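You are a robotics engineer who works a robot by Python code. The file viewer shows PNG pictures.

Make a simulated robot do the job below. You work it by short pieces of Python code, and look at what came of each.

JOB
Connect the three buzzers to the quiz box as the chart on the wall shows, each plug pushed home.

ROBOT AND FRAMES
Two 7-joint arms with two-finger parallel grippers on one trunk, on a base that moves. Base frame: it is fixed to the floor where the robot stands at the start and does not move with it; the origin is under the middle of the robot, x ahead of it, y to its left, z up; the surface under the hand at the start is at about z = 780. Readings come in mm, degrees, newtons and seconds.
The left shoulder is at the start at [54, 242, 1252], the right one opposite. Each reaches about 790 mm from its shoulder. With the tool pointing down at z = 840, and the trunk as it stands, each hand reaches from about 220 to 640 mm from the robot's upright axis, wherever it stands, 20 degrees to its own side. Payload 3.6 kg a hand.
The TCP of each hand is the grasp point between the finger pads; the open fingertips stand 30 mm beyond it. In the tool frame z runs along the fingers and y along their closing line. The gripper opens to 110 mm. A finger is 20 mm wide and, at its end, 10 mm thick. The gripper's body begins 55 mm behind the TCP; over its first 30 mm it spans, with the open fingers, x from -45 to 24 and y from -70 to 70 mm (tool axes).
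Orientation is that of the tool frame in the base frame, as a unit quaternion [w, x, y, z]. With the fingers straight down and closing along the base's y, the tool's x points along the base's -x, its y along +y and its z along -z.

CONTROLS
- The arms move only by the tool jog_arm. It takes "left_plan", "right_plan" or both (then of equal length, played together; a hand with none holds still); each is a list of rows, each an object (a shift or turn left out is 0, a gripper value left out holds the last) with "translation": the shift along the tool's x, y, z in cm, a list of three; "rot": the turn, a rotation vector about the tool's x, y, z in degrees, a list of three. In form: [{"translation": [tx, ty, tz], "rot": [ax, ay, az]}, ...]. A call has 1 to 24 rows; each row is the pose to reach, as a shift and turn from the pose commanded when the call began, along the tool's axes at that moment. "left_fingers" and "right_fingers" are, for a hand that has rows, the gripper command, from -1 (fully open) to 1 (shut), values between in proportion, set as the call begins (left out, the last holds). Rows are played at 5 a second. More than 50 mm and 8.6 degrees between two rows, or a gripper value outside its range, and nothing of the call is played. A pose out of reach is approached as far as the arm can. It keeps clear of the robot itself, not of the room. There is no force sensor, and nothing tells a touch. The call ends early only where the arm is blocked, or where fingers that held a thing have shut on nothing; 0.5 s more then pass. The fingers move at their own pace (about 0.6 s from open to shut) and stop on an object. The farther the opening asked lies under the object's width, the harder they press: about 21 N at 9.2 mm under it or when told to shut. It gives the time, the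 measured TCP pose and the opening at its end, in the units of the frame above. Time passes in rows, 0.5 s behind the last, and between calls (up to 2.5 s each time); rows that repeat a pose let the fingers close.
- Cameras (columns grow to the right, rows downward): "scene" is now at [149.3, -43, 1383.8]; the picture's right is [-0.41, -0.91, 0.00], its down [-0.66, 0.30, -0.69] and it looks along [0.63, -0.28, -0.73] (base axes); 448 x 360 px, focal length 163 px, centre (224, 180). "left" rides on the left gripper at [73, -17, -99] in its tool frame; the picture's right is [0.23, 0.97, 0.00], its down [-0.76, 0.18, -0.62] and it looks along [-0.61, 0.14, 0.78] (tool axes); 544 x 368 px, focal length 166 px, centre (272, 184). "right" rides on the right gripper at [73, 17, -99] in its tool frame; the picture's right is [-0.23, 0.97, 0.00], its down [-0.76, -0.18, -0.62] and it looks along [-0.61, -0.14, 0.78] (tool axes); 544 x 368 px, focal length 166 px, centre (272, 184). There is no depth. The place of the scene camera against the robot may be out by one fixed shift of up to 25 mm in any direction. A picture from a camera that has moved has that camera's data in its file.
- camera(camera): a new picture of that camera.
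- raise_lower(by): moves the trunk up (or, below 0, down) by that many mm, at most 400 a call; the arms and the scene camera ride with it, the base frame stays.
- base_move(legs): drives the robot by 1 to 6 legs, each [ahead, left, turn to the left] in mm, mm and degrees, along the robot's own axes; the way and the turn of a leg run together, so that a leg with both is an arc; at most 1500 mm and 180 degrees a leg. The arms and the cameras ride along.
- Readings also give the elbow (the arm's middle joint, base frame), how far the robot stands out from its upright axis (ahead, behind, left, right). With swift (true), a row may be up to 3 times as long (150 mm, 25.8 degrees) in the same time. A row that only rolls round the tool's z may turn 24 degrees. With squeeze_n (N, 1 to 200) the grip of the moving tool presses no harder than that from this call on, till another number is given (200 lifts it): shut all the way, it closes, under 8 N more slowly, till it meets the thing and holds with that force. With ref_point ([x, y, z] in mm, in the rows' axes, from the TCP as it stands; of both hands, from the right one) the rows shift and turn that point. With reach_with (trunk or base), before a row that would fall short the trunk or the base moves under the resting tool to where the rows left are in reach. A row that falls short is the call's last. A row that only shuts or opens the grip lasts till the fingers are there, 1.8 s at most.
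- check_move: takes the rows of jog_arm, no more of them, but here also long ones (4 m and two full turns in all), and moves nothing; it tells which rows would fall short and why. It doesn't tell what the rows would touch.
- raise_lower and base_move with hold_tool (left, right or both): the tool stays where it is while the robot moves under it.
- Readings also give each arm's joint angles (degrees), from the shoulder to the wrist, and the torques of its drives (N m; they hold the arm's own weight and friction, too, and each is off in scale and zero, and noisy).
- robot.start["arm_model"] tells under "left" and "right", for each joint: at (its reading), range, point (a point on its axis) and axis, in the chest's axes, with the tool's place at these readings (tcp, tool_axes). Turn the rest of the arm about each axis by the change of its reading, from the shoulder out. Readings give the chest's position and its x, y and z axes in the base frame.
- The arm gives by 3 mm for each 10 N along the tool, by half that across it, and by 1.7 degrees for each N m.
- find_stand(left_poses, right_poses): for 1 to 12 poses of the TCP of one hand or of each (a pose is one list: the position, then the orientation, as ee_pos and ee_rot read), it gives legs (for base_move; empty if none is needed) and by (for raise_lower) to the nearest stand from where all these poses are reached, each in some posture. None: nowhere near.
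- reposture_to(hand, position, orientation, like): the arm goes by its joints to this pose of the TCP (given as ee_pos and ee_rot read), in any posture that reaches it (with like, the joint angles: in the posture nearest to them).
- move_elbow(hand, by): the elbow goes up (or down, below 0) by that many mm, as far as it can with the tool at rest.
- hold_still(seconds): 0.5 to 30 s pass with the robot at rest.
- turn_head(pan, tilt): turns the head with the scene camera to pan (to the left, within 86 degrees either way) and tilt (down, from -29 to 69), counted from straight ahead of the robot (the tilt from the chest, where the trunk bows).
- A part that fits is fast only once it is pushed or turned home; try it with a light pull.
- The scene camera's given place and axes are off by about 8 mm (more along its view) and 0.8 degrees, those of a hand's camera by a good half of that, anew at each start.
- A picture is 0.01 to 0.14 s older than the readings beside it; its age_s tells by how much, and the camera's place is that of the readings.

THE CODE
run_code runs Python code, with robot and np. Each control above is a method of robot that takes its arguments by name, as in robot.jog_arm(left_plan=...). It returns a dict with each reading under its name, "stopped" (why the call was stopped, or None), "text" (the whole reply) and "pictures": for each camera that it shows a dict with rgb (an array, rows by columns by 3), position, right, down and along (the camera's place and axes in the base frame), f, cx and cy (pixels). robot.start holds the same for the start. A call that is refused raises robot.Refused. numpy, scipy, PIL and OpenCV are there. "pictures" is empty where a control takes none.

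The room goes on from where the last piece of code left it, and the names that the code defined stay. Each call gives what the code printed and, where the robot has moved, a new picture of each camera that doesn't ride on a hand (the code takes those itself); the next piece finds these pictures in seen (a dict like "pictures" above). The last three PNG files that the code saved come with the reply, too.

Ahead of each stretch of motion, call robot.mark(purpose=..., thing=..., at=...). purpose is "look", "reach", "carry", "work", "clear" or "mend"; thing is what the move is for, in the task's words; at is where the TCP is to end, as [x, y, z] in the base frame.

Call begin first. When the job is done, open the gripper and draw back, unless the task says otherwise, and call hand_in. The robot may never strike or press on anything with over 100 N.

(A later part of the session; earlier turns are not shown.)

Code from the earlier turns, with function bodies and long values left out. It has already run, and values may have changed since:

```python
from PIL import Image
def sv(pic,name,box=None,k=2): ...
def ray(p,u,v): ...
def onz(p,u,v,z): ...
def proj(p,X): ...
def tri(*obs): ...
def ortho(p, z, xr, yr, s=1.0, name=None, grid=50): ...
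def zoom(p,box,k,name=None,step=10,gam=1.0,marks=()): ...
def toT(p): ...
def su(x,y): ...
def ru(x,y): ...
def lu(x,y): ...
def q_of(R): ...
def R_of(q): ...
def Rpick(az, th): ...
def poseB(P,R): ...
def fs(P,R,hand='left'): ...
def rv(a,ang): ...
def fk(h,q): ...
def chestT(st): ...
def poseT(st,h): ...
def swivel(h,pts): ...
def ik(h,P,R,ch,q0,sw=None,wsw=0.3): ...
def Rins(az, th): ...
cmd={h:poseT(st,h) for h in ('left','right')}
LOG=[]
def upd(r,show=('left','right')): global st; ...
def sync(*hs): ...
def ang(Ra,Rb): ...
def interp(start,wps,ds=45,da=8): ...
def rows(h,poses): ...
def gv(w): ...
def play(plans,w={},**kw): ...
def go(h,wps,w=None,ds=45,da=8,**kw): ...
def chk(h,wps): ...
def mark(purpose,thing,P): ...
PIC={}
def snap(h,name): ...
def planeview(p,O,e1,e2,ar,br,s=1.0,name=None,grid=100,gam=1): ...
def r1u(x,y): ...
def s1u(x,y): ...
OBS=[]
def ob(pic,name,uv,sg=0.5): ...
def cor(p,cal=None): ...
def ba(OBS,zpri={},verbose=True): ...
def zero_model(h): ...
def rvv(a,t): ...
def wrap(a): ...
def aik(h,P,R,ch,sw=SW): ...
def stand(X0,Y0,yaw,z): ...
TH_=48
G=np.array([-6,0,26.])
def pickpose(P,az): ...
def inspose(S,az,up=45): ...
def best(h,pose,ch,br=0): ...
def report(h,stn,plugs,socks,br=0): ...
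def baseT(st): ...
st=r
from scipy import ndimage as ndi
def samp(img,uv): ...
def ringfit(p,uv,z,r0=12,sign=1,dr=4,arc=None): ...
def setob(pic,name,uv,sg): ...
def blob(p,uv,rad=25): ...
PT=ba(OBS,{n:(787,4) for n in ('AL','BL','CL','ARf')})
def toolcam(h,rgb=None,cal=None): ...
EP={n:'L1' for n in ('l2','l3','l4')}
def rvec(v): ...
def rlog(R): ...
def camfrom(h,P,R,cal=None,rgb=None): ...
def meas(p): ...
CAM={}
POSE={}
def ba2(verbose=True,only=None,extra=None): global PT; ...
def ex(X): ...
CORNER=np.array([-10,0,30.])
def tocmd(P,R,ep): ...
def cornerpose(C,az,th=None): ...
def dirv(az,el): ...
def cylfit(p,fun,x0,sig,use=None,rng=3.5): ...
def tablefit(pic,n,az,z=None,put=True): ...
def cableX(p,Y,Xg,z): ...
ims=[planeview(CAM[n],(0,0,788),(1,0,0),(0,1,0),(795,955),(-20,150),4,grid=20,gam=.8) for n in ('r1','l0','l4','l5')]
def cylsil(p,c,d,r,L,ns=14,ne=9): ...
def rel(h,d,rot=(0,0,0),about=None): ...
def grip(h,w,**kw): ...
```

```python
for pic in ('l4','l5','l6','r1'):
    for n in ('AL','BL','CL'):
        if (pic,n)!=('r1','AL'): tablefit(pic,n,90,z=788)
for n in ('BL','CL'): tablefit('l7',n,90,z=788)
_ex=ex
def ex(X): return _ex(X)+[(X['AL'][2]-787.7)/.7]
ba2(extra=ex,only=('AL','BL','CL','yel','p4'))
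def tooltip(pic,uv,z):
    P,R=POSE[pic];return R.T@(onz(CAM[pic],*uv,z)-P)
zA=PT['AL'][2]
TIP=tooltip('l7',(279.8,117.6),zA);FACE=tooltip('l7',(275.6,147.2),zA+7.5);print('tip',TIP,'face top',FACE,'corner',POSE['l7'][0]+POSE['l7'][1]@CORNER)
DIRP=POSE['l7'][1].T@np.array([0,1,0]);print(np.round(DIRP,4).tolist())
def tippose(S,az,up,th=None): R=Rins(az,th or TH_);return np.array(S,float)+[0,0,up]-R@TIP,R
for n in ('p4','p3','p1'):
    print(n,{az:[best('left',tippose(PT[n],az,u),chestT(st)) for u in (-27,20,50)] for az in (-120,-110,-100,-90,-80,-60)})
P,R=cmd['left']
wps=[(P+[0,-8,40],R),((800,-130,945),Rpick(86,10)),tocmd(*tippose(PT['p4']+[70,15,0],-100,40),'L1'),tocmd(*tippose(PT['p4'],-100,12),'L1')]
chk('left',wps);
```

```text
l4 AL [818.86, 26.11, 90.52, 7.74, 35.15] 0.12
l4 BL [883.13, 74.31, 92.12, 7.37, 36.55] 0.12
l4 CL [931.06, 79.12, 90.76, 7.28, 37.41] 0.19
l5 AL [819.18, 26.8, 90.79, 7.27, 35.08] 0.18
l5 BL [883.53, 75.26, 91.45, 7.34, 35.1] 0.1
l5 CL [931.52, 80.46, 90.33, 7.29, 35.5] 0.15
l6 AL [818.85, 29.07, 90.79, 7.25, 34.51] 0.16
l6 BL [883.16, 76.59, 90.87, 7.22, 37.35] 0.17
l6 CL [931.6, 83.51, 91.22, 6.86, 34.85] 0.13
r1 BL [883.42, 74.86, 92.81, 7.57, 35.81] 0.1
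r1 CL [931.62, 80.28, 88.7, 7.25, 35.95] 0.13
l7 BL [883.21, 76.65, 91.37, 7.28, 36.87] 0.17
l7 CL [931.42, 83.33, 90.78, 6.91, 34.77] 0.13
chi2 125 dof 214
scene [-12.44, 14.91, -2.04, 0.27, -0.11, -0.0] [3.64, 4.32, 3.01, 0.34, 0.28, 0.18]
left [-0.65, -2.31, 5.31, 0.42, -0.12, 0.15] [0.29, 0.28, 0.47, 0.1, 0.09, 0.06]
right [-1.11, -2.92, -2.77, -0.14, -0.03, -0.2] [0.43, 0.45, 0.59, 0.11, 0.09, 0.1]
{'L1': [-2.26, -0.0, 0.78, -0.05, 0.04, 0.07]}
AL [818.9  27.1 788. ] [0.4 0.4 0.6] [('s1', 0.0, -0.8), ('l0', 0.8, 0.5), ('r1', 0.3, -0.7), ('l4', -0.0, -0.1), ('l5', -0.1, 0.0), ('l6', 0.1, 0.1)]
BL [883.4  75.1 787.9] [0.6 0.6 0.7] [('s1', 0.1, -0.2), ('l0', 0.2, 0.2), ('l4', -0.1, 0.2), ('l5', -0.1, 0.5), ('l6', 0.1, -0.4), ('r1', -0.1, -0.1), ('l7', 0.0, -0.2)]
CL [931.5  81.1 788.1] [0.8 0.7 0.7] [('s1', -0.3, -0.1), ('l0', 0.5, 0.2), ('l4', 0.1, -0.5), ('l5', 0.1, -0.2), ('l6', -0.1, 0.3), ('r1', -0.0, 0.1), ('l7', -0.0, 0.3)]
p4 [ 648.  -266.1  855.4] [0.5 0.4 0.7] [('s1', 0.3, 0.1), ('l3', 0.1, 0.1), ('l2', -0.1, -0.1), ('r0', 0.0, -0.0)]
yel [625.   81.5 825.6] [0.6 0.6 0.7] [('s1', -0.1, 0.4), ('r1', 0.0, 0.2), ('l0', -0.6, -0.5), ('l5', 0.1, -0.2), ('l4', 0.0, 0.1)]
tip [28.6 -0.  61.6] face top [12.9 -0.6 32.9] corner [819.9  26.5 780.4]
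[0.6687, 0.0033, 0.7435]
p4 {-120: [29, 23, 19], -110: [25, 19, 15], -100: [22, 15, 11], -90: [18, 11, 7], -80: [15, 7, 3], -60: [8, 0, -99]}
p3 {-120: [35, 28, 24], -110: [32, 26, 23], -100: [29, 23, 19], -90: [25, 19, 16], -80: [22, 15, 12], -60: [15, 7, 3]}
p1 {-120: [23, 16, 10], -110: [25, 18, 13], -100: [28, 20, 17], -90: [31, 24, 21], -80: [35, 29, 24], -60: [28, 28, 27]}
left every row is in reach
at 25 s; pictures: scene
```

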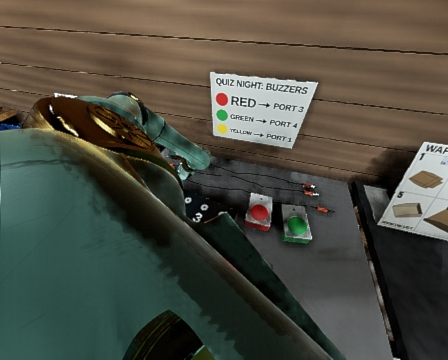

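```python
mark('carry','plug to port 4',tippose(PT['p4'],-95,3)[0])
P,R=cmd['left']
go('left',[(P+[0,-8,40],R,22),((800,-130,945),Rpick(88,10)),tocmd(*tippose(PT['p4']+[45,10,0],-95,35),'L1')],ds=35)
p=snap('left','l8');EP['l8']='L1';sv(p,'b.png');zoom(p,(190,70,340,200),8,'a.png',gam=.7);sv(snap('scene','s8'),'c.png',(130,100,350,260),6)
```

```text
t 27.7 stopped: None chest [ 288.2 -373.7 1253.9] bow 5.4
  left [ 695.3 -235.5  954.5] err [-1.7  0.7  0.1] [0.04, -0.12, 0.08] w 12.0 q [  67.4  109.6 -105.9  130.   128.3  -26.9  -67.7] elb [ 591.9   84.7 1279.1]
at 28 s; pictures: scene, b.png, a.png, c.png
```

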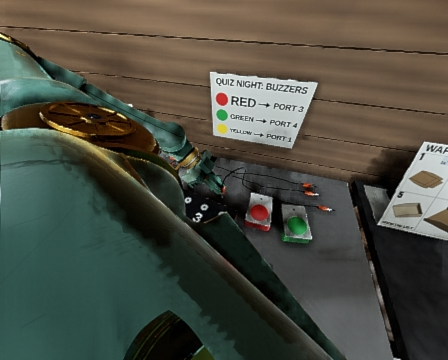

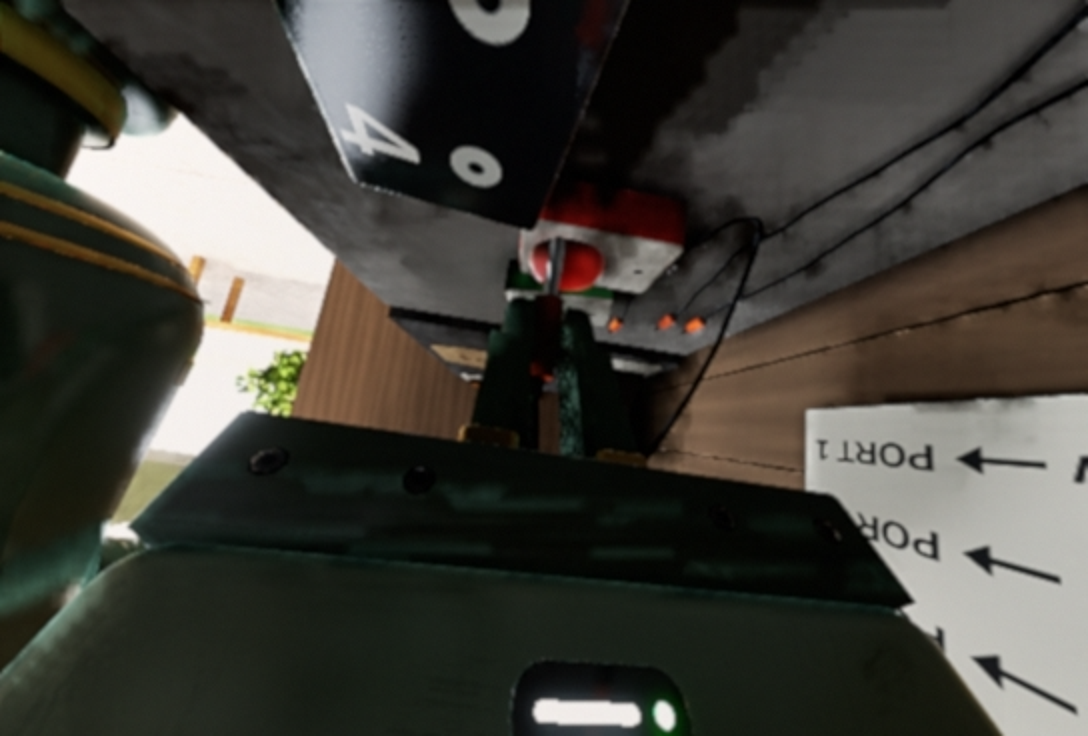

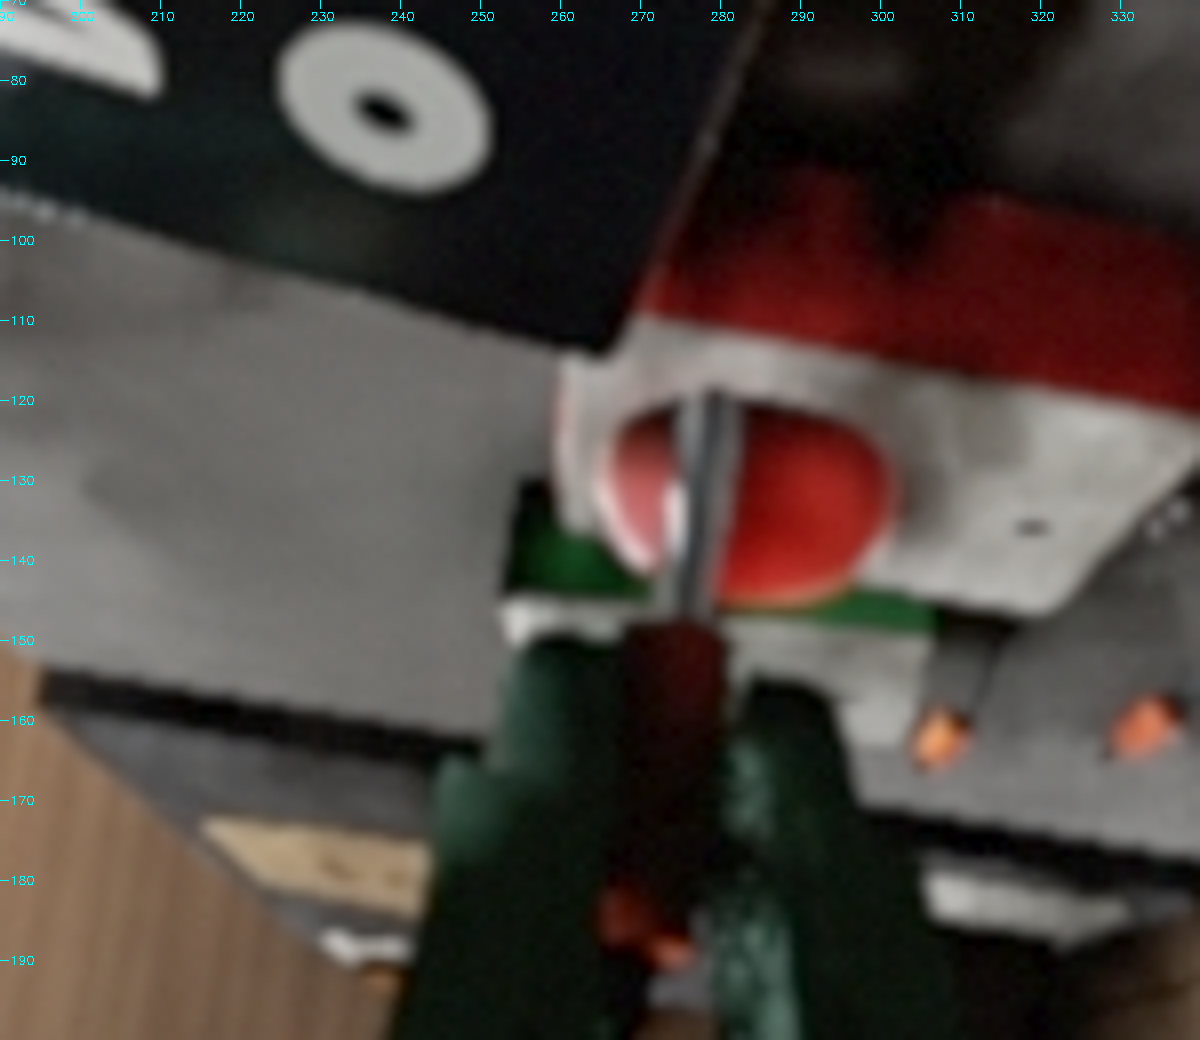

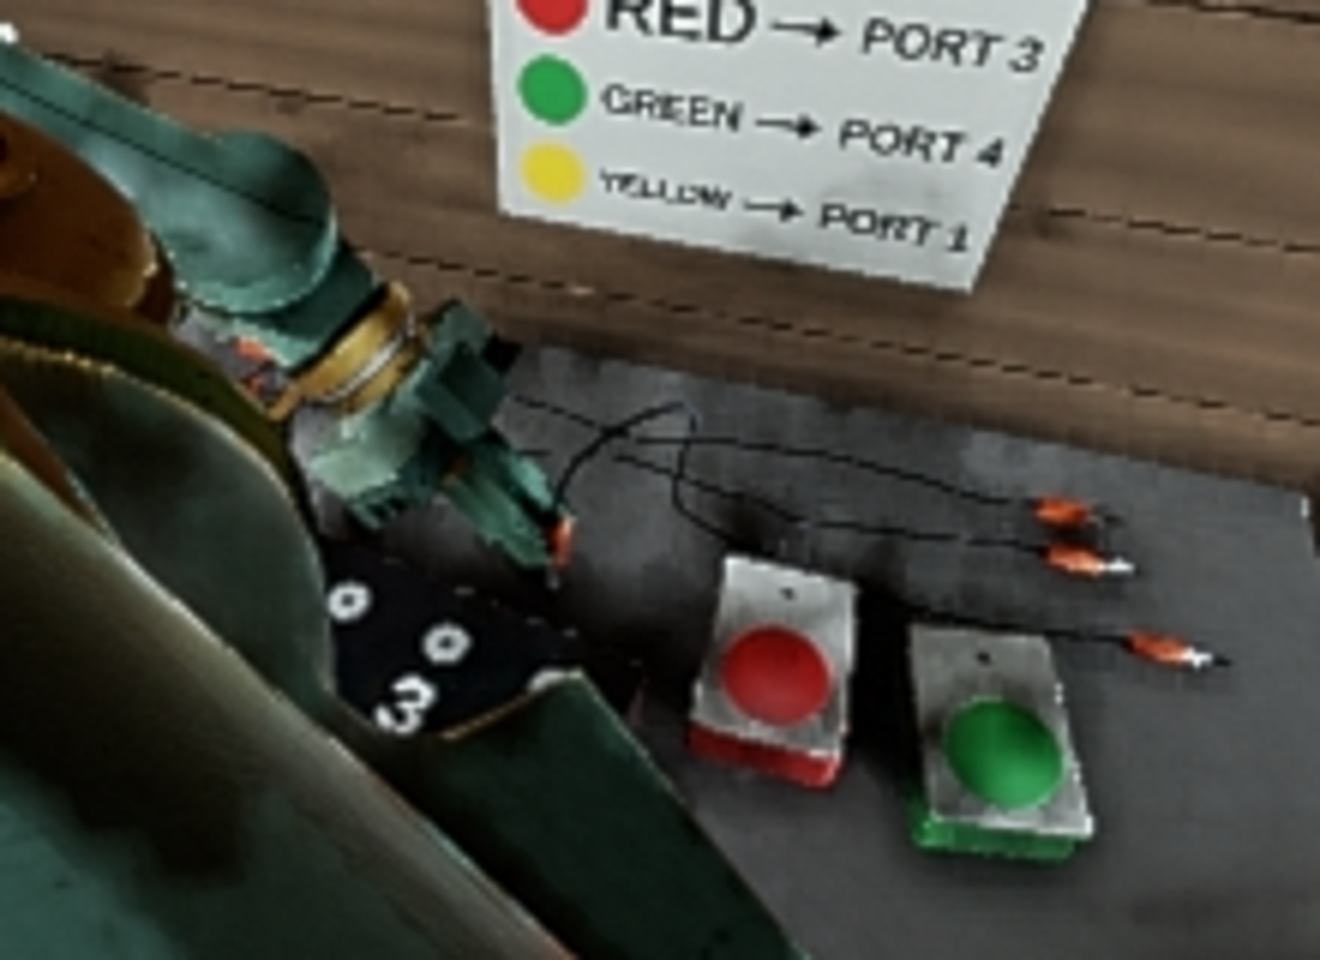

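```python
def addsock(pic,n,arc=None,sg=.15):
    p=cor(PIC[pic]);box=n[0]=='p'
    u,r,e=ringfit(p,proj(p,PT[n]),PT[n][2],*((12.5,1,4) if box else (4,-1,3.5)),arc=arc);print(pic,n,np.round(u,2).tolist(),'pred',proj(p,PT[n]),'r',round(r,2),round(e,2));setob(pic,n,u,sg)
def status(pic,n):
    P,R=POSE[pic];d=P+R@TIP-PT[n];a=R@DIRP;print('tip-socket',np.round(d,2).tolist(),'lean deg',np.round(np.degrees(a[:2]),2).tolist());return d,a
addsock('l8','p4');addsock('l8','red',sg=.3)
ba2(extra=ex,only=('p4','red'));d,a=status('l8','p4')
go('left',[rel('left',np.array([0,0,8])-d,np.degrees(np.cross(a,[0,0,-1])),TIP)],ds=20)
p=snap('left','l9');EP['l9']='L1'
addsock('l9','p4',(-60,230));ba2(extra=ex,only=('p4',));status('l9','p4')
P,R=POSE['l9'];zoom(p,(240,85,320,195),10,'a.png',gam=.7,marks=proj(CAM['l9'],[P+R@TIP,PT['p4'],P+R@(TIP-27*DIRP)]));sv(p,'b.png')
```

```text
l8 p4 [238.18, 84.04] pred [236.8  87.3] r 12.48 0.1
l8 red [319.06, 136.02] pred [317.6 137.5] r 3.59 0.12
chi2 139 dof 230
scene [-12.55, 15.28, -1.61, 0.29, -0.11, -0.02] [3.64, 4.3, 2.99, 0.34, 0.28, 0.18]
left [-0.69, -2.29, 5.61, 0.44, -0.11, 0.14] [0.28, 0.27, 0.39, 0.09, 0.09, 0.06]
right [-1.11, -2.9, -2.64, -0.12, -0.03, -0.22] [0.43, 0.45, 0.58, 0.1, 0.09, 0.1]
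{'L1': [-2.12, 0.26, 0.57, -0.04, 0.02, 0.06]}
p4 [ 648.1 -266.   854.9] [0.4 0.4 0.5] [('s1', 0.3, 0.1), ('l3', 0.1, 0.1), ('l2', -0.1, -0.1), ('r0', 0.0, -0.0), ('l8', -0.0, 0.0)]
red [ 773.6 -391.2  825.2] [0.6 0.6 0.7] [('s1', 0.2, 0.2), ('r0', 0.0, 0.0), ('l2', 0.1, -0.1), ('s2', -0.0, -0.1), ('l8', -0.1, 0.1)]
tip-socket [45.42, 10.99, 34.64] lean deg [0.29, 0.01]
t 29.0 stopped: None chest [ 288.2 -372.4 1253. ] bow 5.4
  left [ 650.5 -248.3  926.9] err [-1.3 -1.1 -0.9] [-0.19, 0.05, -0.02] w 12.0 q [  59.3  105.5 -109.1  134.6  112.6  -12.4  -63.5] elb [ 608.4   70.  1277. ]
l9 p4 [281.05, 108.26] pred [280.6 109.1] r 12.69 0.05
chi2 145 dof 244
scene [-12.59, 15.48, -1.6, 0.3, -0.11, -0.02] [3.64, 4.29, 2.98, 0.34, 0.28, 0.18]
left [-0.68, -2.3, 5.69, 0.44, -0.11, 0.15] [0.28, 0.26, 0.37, 0.09, 0.09, 0.06]
right [-1.09, -2.88, -2.61, -0.11, -0.03, -0.21] [0.43, 0.44, 0.58, 0.1, 0.09, 0.1]
{'L1': [-2.0, 0.18, 0.45, -0.05, 0.03, 0.05]}
p4 [ 648.1 -266.   854.7] [0.4 0.4 0.5] [('s1', 0.3, 0.1), ('l3', 0.1, 0.1), ('l2', -0.1, -0.1), ('r0', 0.0, -0.0), ('l8', -0.0, 0.0), ('l9', 0.0, 0.0)]
tip-socket [0.3, -1.53, 8.22] lean deg [-0.15, -0.07]
at 29 s; pictures: scene, a.png, b.png
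```

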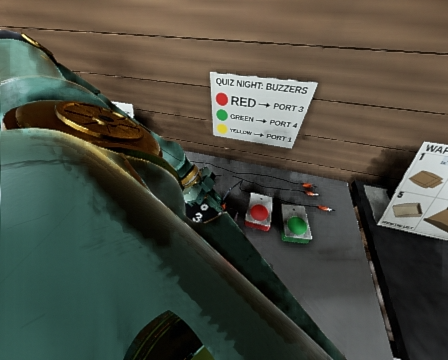

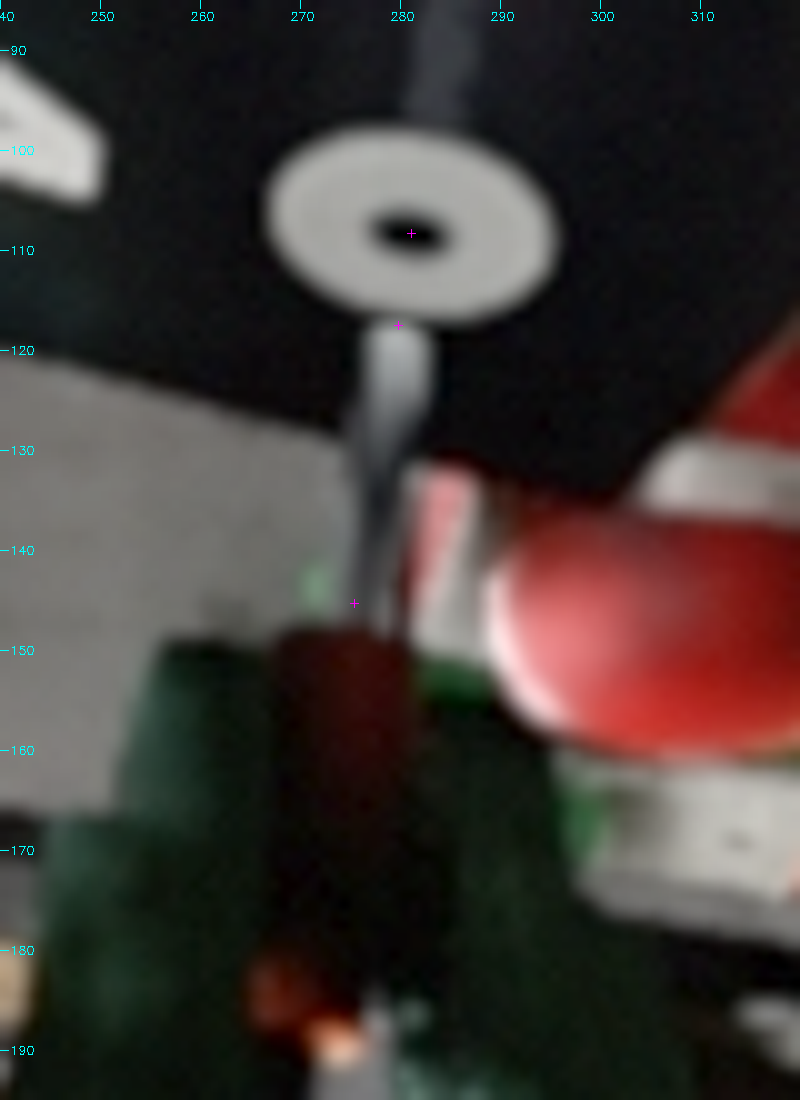

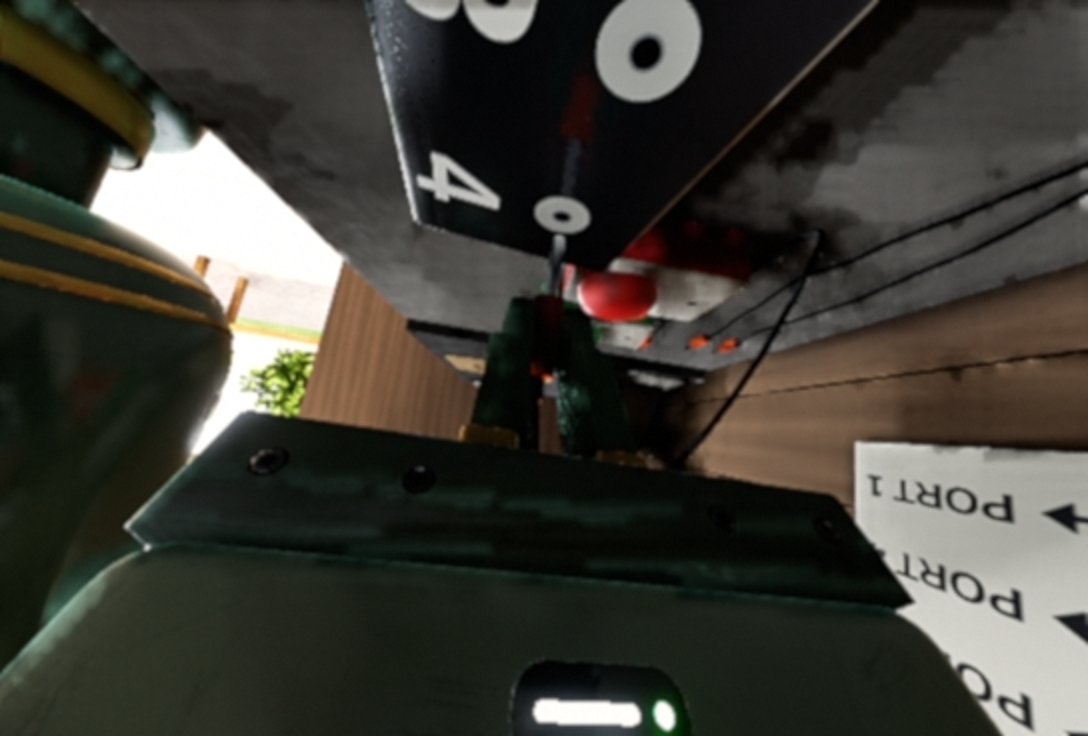

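```python
addsock('l9','p3',(150,390));ba2(False,extra=ex);d,a=status('l9','p4')
mark('work','plug into port 4',tippose(PT['p4'],-95,-27)[0])
go('left',[rel('left',np.array([0,0,2])-d),rel('left',np.array([0,0,-7])-d)],ds=3.2)
def look_in(h,pic,n,ep,arc,more=()):
    p=snap(h,pic);EP[pic]=ep
    addsock(pic,n,arc)
    for m,ar in more: addsock(pic,m,ar)
    ba2(False,extra=ex);d,a=status(pic,n);P,R=POSE[pic]
    zoom(p,(230,85,320,200),10,'a.png',gam=.7,marks=proj(CAM[pic],[P+R@TIP,PT[n],P+R@(TIP-27*DIRP)]));sv(p,'b.png')
    for r in LOG[-3:]: print(r[h+'_joint torques'])
    return d,a
d,a=look_in('left','l10','p4','L1',(-50,220),[('p3',None)])
```

```text
l9 p3 [323.14, 26.4] pred [321.9  28.5] r 12.42 0.04
chi2 145 dof 246
tip-socket [0.31, -1.7, 8.12] lean deg [-0.15, -0.07]
t 30.3 stopped: None chest [ 288.2 -372.5 1253. ] bow 5.4
  left [ 649.4 -245.7  912.4] err [-2.1 -0.3 -0.2] [-0.38, 0.05, 0.05] w 12.0 q [  61.9  103.6 -113.6  132.5  115.8  -10.7  -69. ] elb [ 616.9   70.  1268. ]
l10 p4 [278.91, 123.39] pred [279.7 123.2] r 12.98 0.1
l10 p3 [319.28, 53.63] pred [320.3  53.9] r 12.51 0.06
chi2 160 dof 262
tip-socket [-0.05, 0.34, -5.67] lean deg [-0.18, -0.22]
[2.57, 4.86, 2.34, 2.31, 0.45, 0.21, -0.18]
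[2.35, 6.38, 1.85, 3.38, 0.37, 0.21, -0.14]
[1.71, 5.95, 1.62, 2.79, 0.23, 0.12, -0.18]
at 30 s; pictures: scene, a.png, b.png
```

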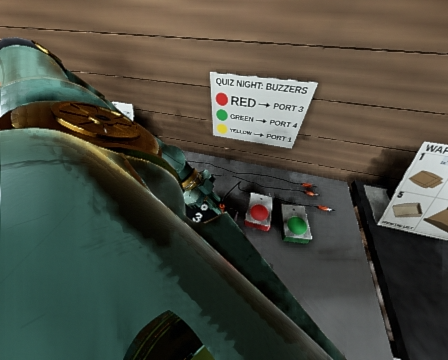

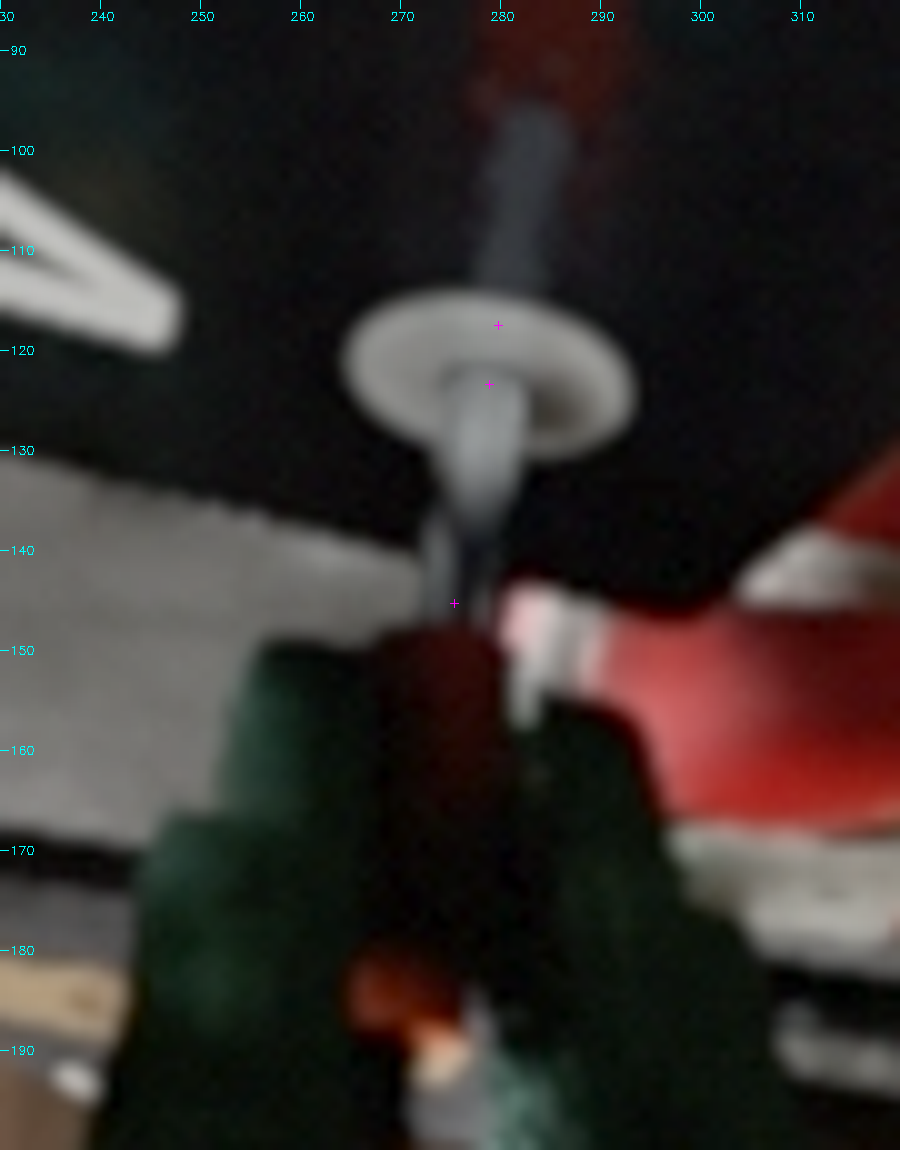

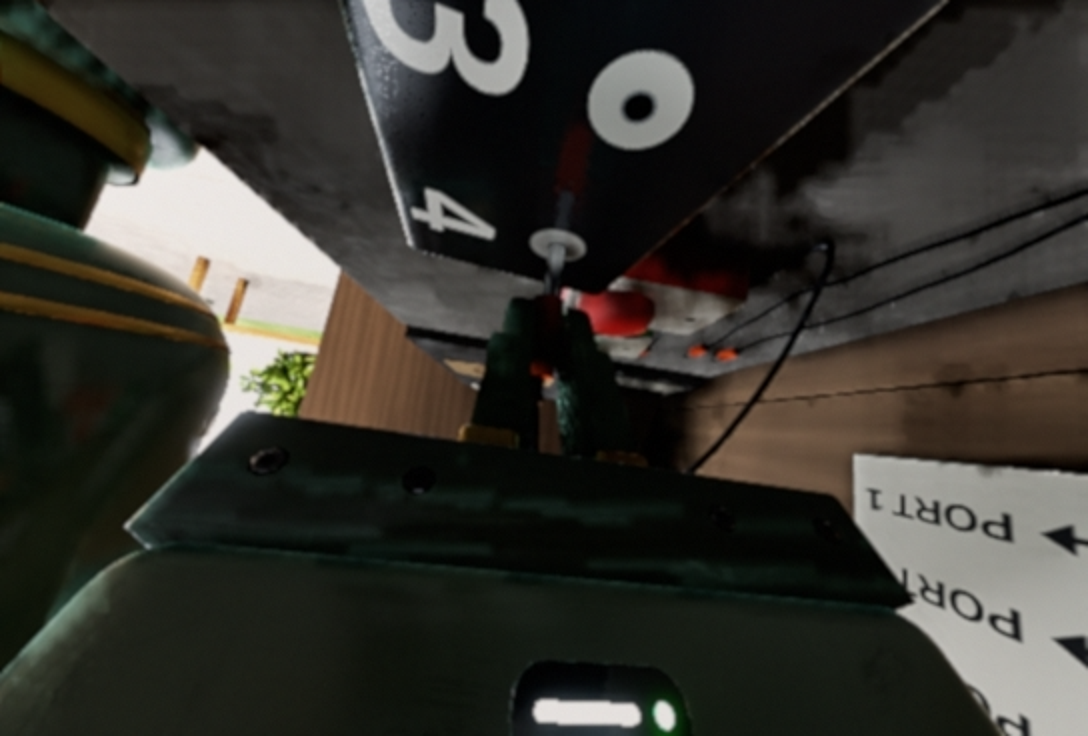

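```python
go('left',[rel('left',(0,-.2,-25.5))],ds=4.3)
def look2(h,pic,n,more):
    p=snap(h,pic)
    for m,ar in more: addsock(pic,m,ar)
    ba2(False,extra=ex);d,a=status(pic,n);P,R=POSE[pic]
    print('pose-cmd',P-cmd[h][0],np.round(rlog(R@cmd[h][1].T),2).tolist())
    zoom(p,(230,100,320,205),10,'a.png',gam=.55,marks=proj(CAM[pic],[PT[n],P+R@(TIP-27*DIRP)]));sv(p,'b.png')
    for r in LOG[-3:]: print(r[h+'_joint torques'])
    return d,a
d,a=look2('left','l11','p4',[('p4',(0,180)),('p3',None)])
def jac(h,r,pt):
    c,C=chestT(r);q=np.array(r[h+'_joint angles'],float);J=[]
    def f(q): P,R,_=fk(h,q);return c+C@(P+R@pt)
    return np.stack([(f(q+np.eye(7)[i]*.01)-f(q))/np.radians(.01)/1000 for i in range(7)],1)
def force(h,r,r0):
    J=jac(h,r,G);dt=np.array(r[h+'_joint torques'])-r0[h+'_joint torques'];w=1/np.array([.6,.6,.4,.4,.12,.12,.08])
    return np.linalg.lstsq(J.T*w[:,None],dt*w,rcond=None)[0]
print('force by hand',force('left',LOG[-1],LOG[-2]))
```

```text
t 31.8 stopped: None chest [ 288.  -372.4 1253.9] bow 5.4
  left [ 649.2 -246.6  889.8] err [-2.3 -1.   2.7] [-0.56, 0.34, -0.05] w 12.0 q [  69.3  100.2 -123.5  128.6  123.3   -8.7  -79. ] elb [ 625.8   64.5 1249.4]
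l11 p4 [274.84, 146.56] pred [275.2 147.5] r 12.25 0.1
l11 p3 [313.86, 94.65] pred [314.5  95.3] r 12.36 0.05
chi2 170 dof 272
tip-socket [-0.0, 0.34, -28.15] lean deg [-0.35, -0.49]
pose-cmd [-1.3  0.2  3.8] [-0.49, 0.28, -0.12]
[2.35, 6.38, 1.85, 3.38, 0.37, 0.21, -0.14]
[1.71, 5.95, 1.62, 2.79, 0.23, 0.12, -0.18]
[1.27, 4.47, 0.8, 0.62, -0.08, 0.32, -0.17]
force by hand [  1.8  -4.6 -12.3]
at 32 s; pictures: scene, a.png, b.png
```

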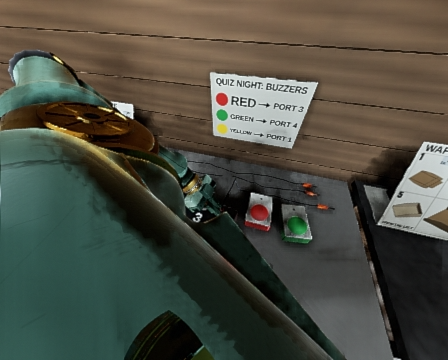

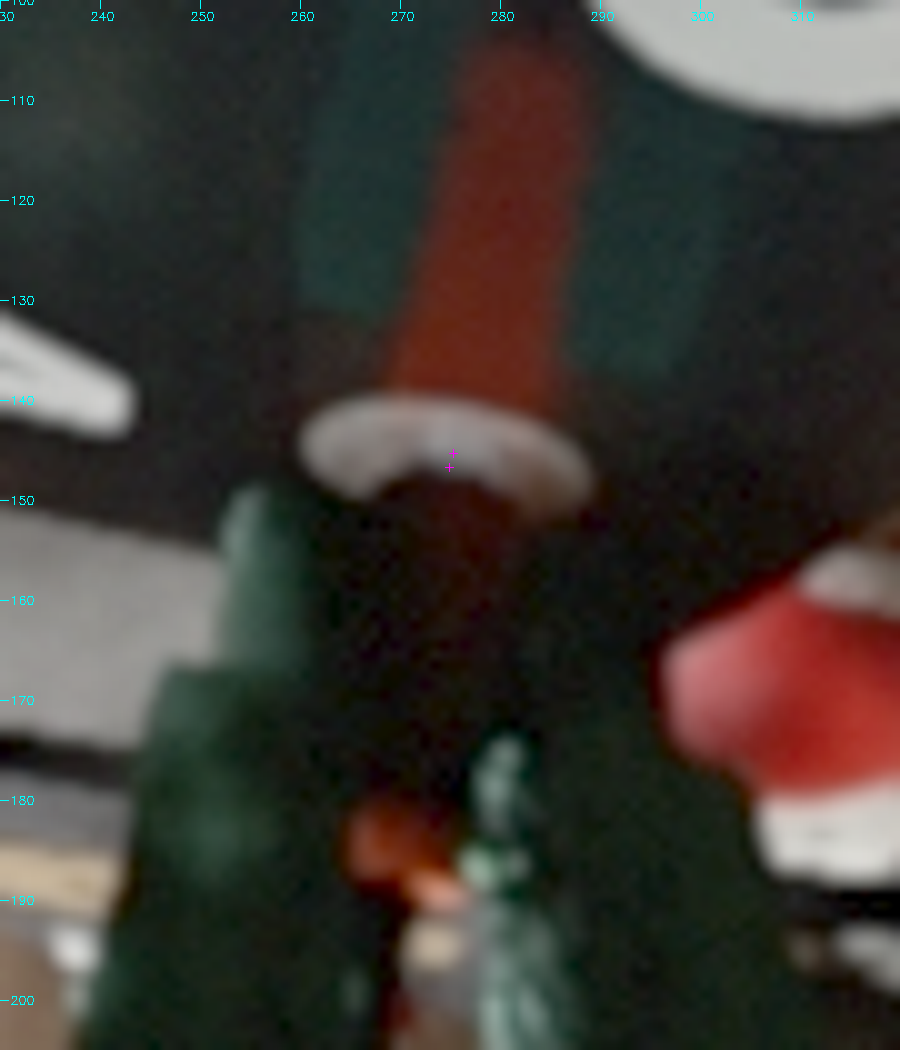

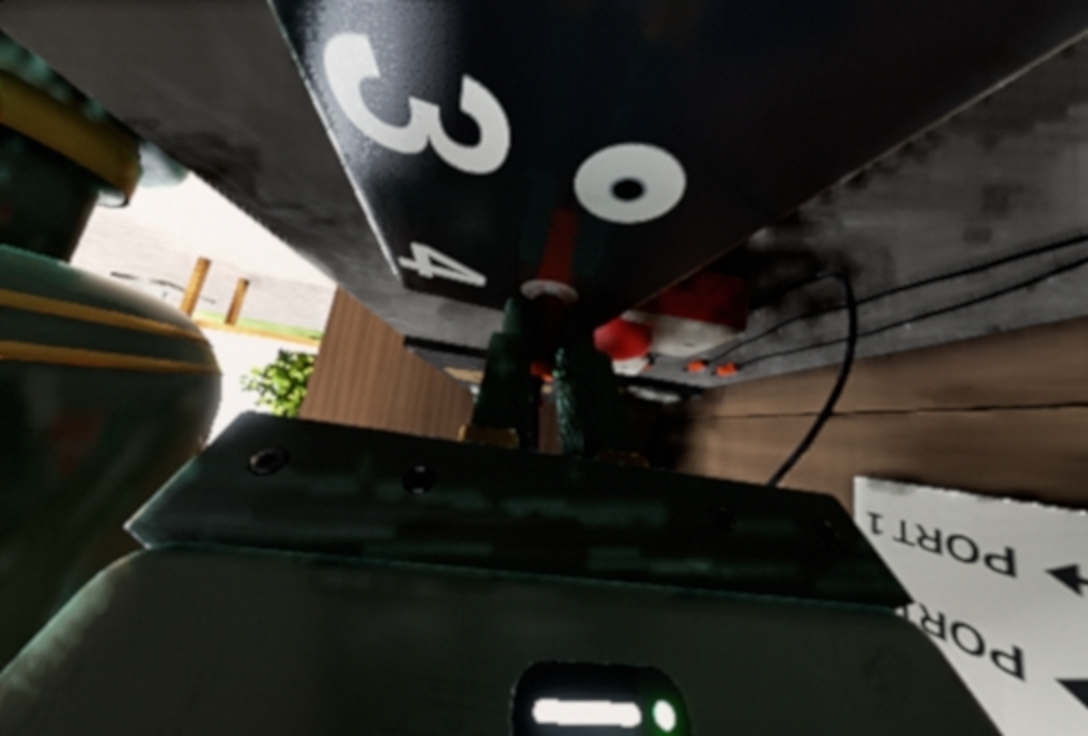

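```python
REF=LOG[-2]
go('left',[rel('left',(0,0,-4))],ds=2)
d,a=look2('left','l12','p4',[('p4',(10,170)),('p3',None)])
print('force by hand',force('left',LOG[-1],REF))
```

```text
t 32.5 stopped: None chest [ 287.8 -372.3 1254. ] bow 5.4
  left [ 649.5 -246.4  887.1] err [-2.  -0.8  4. ] [-0.57, 0.15, -0.08] w 12.0 q [  70.6   99.8 -125.3  128.2  124.2   -8.   -80.6] elb [ 626.4   65.3 1249.2]
l12 p4 [274.08, 149.59] pred [273.8 149.6] r 12.16 0.11
l12 p3 [313.54, 100.11] pred [312.4  99.1] r 12.48 0.06
chi2 181 dof 282
tip-socket [0.22, -0.0, -31.17] lean deg [-0.14, -0.52]
pose-cmd [-1.4 -0.2  4.7] [-0.52, 0.07, -0.04]
[1.71, 5.95, 1.62, 2.79, 0.23, 0.12, -0.18]
[1.27, 4.47, 0.8, 0.62, -0.08, 0.32, -0.17]
[1.13, 4.1, -0.29, 0.53, 0.03, 0.07, -0.21]
force by hand [  0.5  -5.1 -14.8]
at 32 s; pictures: scene, a.png, b.png
```

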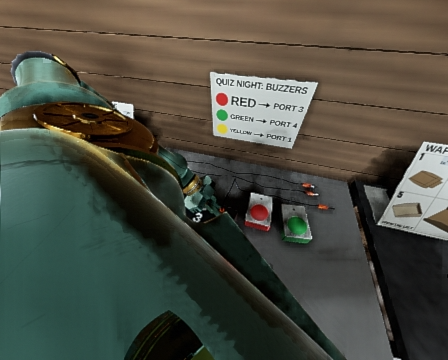

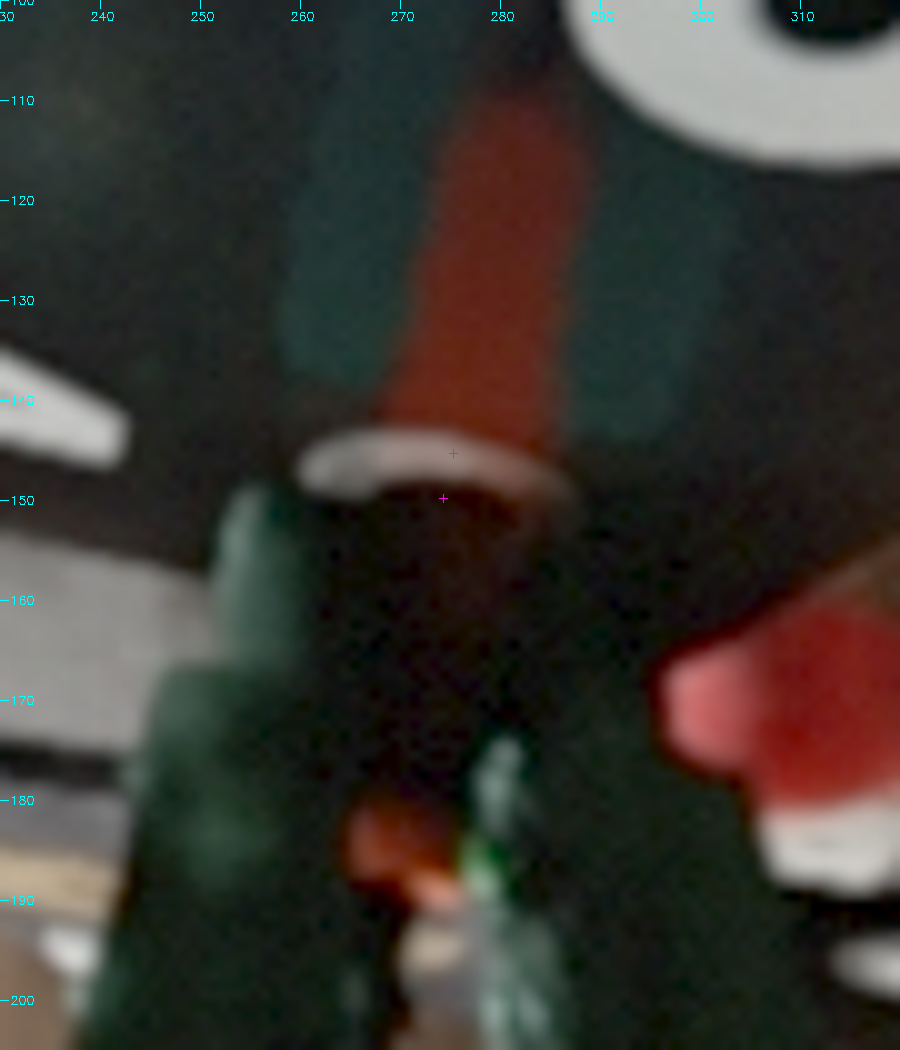

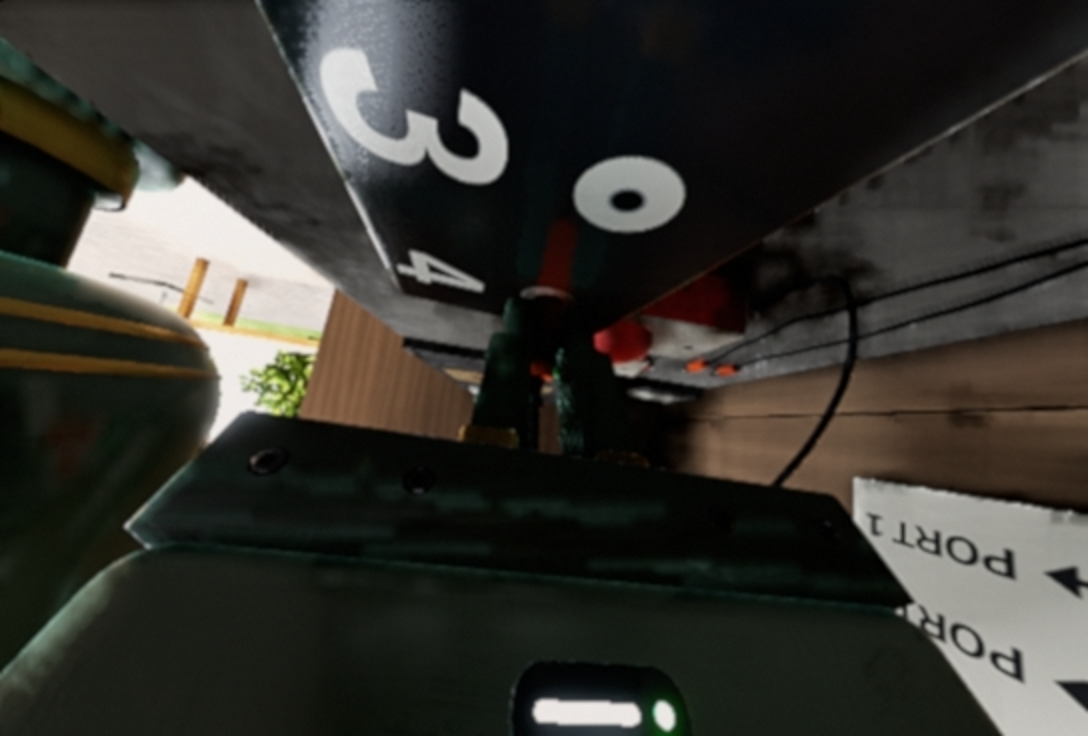

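```python
go('left',[rel('left',(0,0,-2.5))],ds=2.5)
d,a=look2('left','l13','p4',[('p4',(10,170)),('p3',None)])
print('force by hand',force('left',LOG[-1],REF))
```

```text
t 32.9 stopped: None chest [ 286.5 -373.7 1254.2] bow 5.4
  left [ 649.4 -246.3  887. ] err [-2.1 -0.7  6.4] [-0.8, -0.07, 0.08] w 12.0 q [  72.3   99.9 -127.   128.   125.7   -8.2  -82.2] elb [ 623.9   64.4 1248.6]
l13 p4 [273.32, 148.81] pred [273.8 150.7] r 10.56 0.18
l13 p3 [313.52, 100.82] pred [312.  103.1] r 12.33 0.07
chi2 235 dof 292
tip-socket [0.63, -0.07, -30.77] lean deg [-0.1, -0.92]
pose-cmd [-1.3  0.1  7.3] [-0.92, 0.03, 0.11]
[1.27, 4.47, 0.8, 0.62, -0.08, 0.32, -0.17]
[1.13, 4.1, -0.29, 0.53, 0.03, 0.07, -0.21]
[-0.05, 3.55, -1.43, -0.59, -0.07, -0.12, -0.21]
force by hand [ -0.   -6.  -21.1]
at 33 s; pictures: scene, a.png, b.png
```

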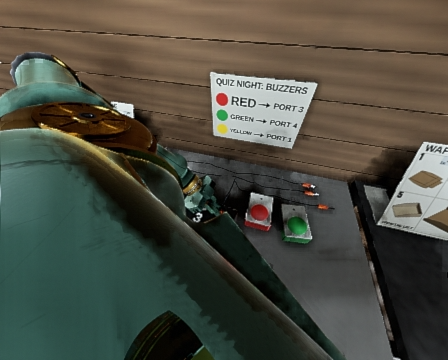

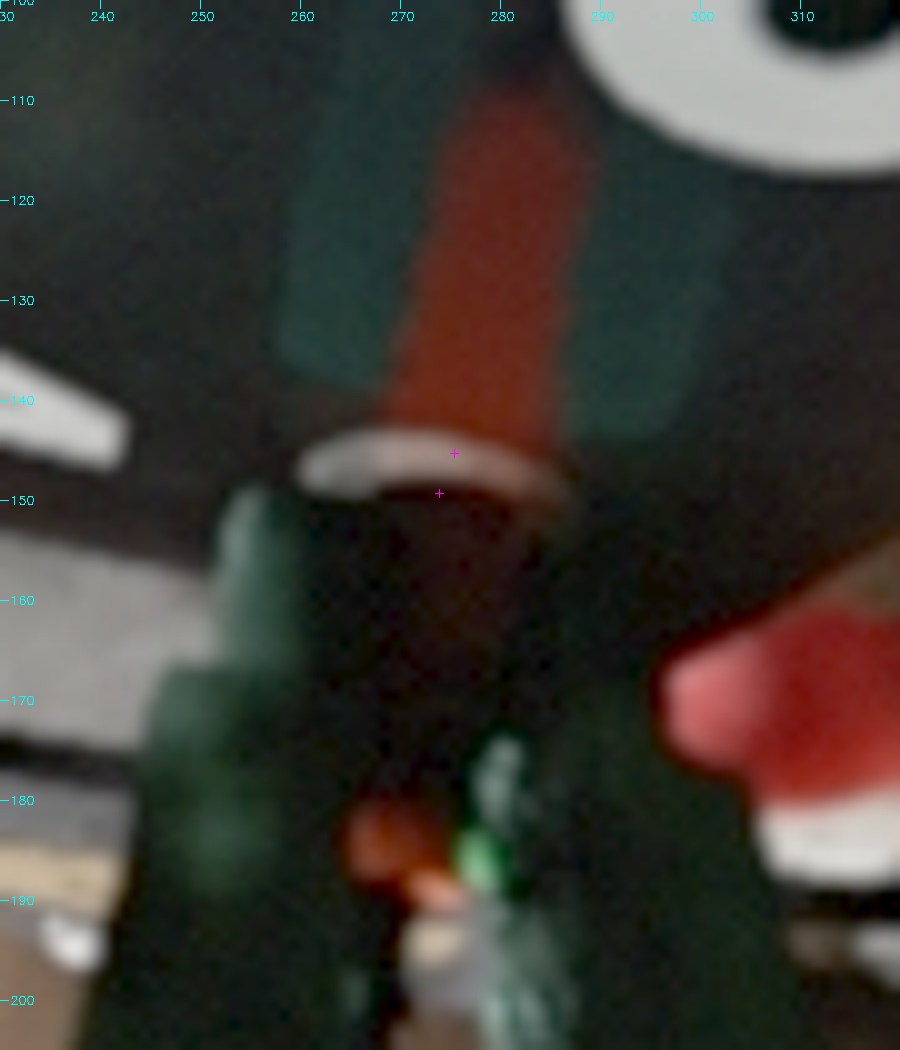

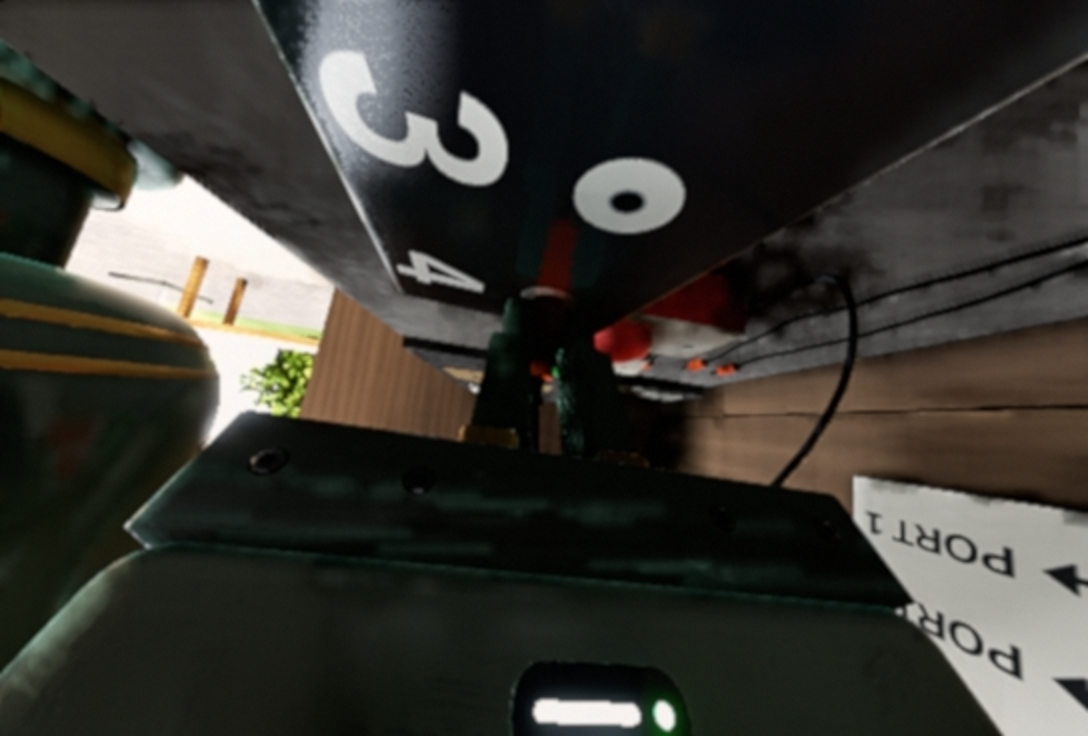

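```python
OBS[:]=[o for o in OBS if o[0] not in ('l12','l13')]
go('left',[rel('left',(0,0,8.3))],ds=4.2)
snap('left','l14')
Image.fromarray(np.hstack([zoom(PIC[n],(240,80,345,200),6,gam=.55) for n in ('l13','l14')])).save('a.png')
print('force by hand',force('left',LOG[-1],REF))
```

```text
t 33.6 stopped: None chest [ 289.3 -372.6 1253.9] bow 5.4
  left [ 649.6 -246.7  887.3] err [-1.9 -1.  -1.6] [0.01, 0.24, -0.27] w 12.0 q [  67.5   99.7 -122.3  128.6  121.5   -7.8  -77.7] elb [ 628.5   64.2 1250.1]
force by hand [ 1.  -1.7  1.4]
at 34 s; pictures: scene, a.png
```

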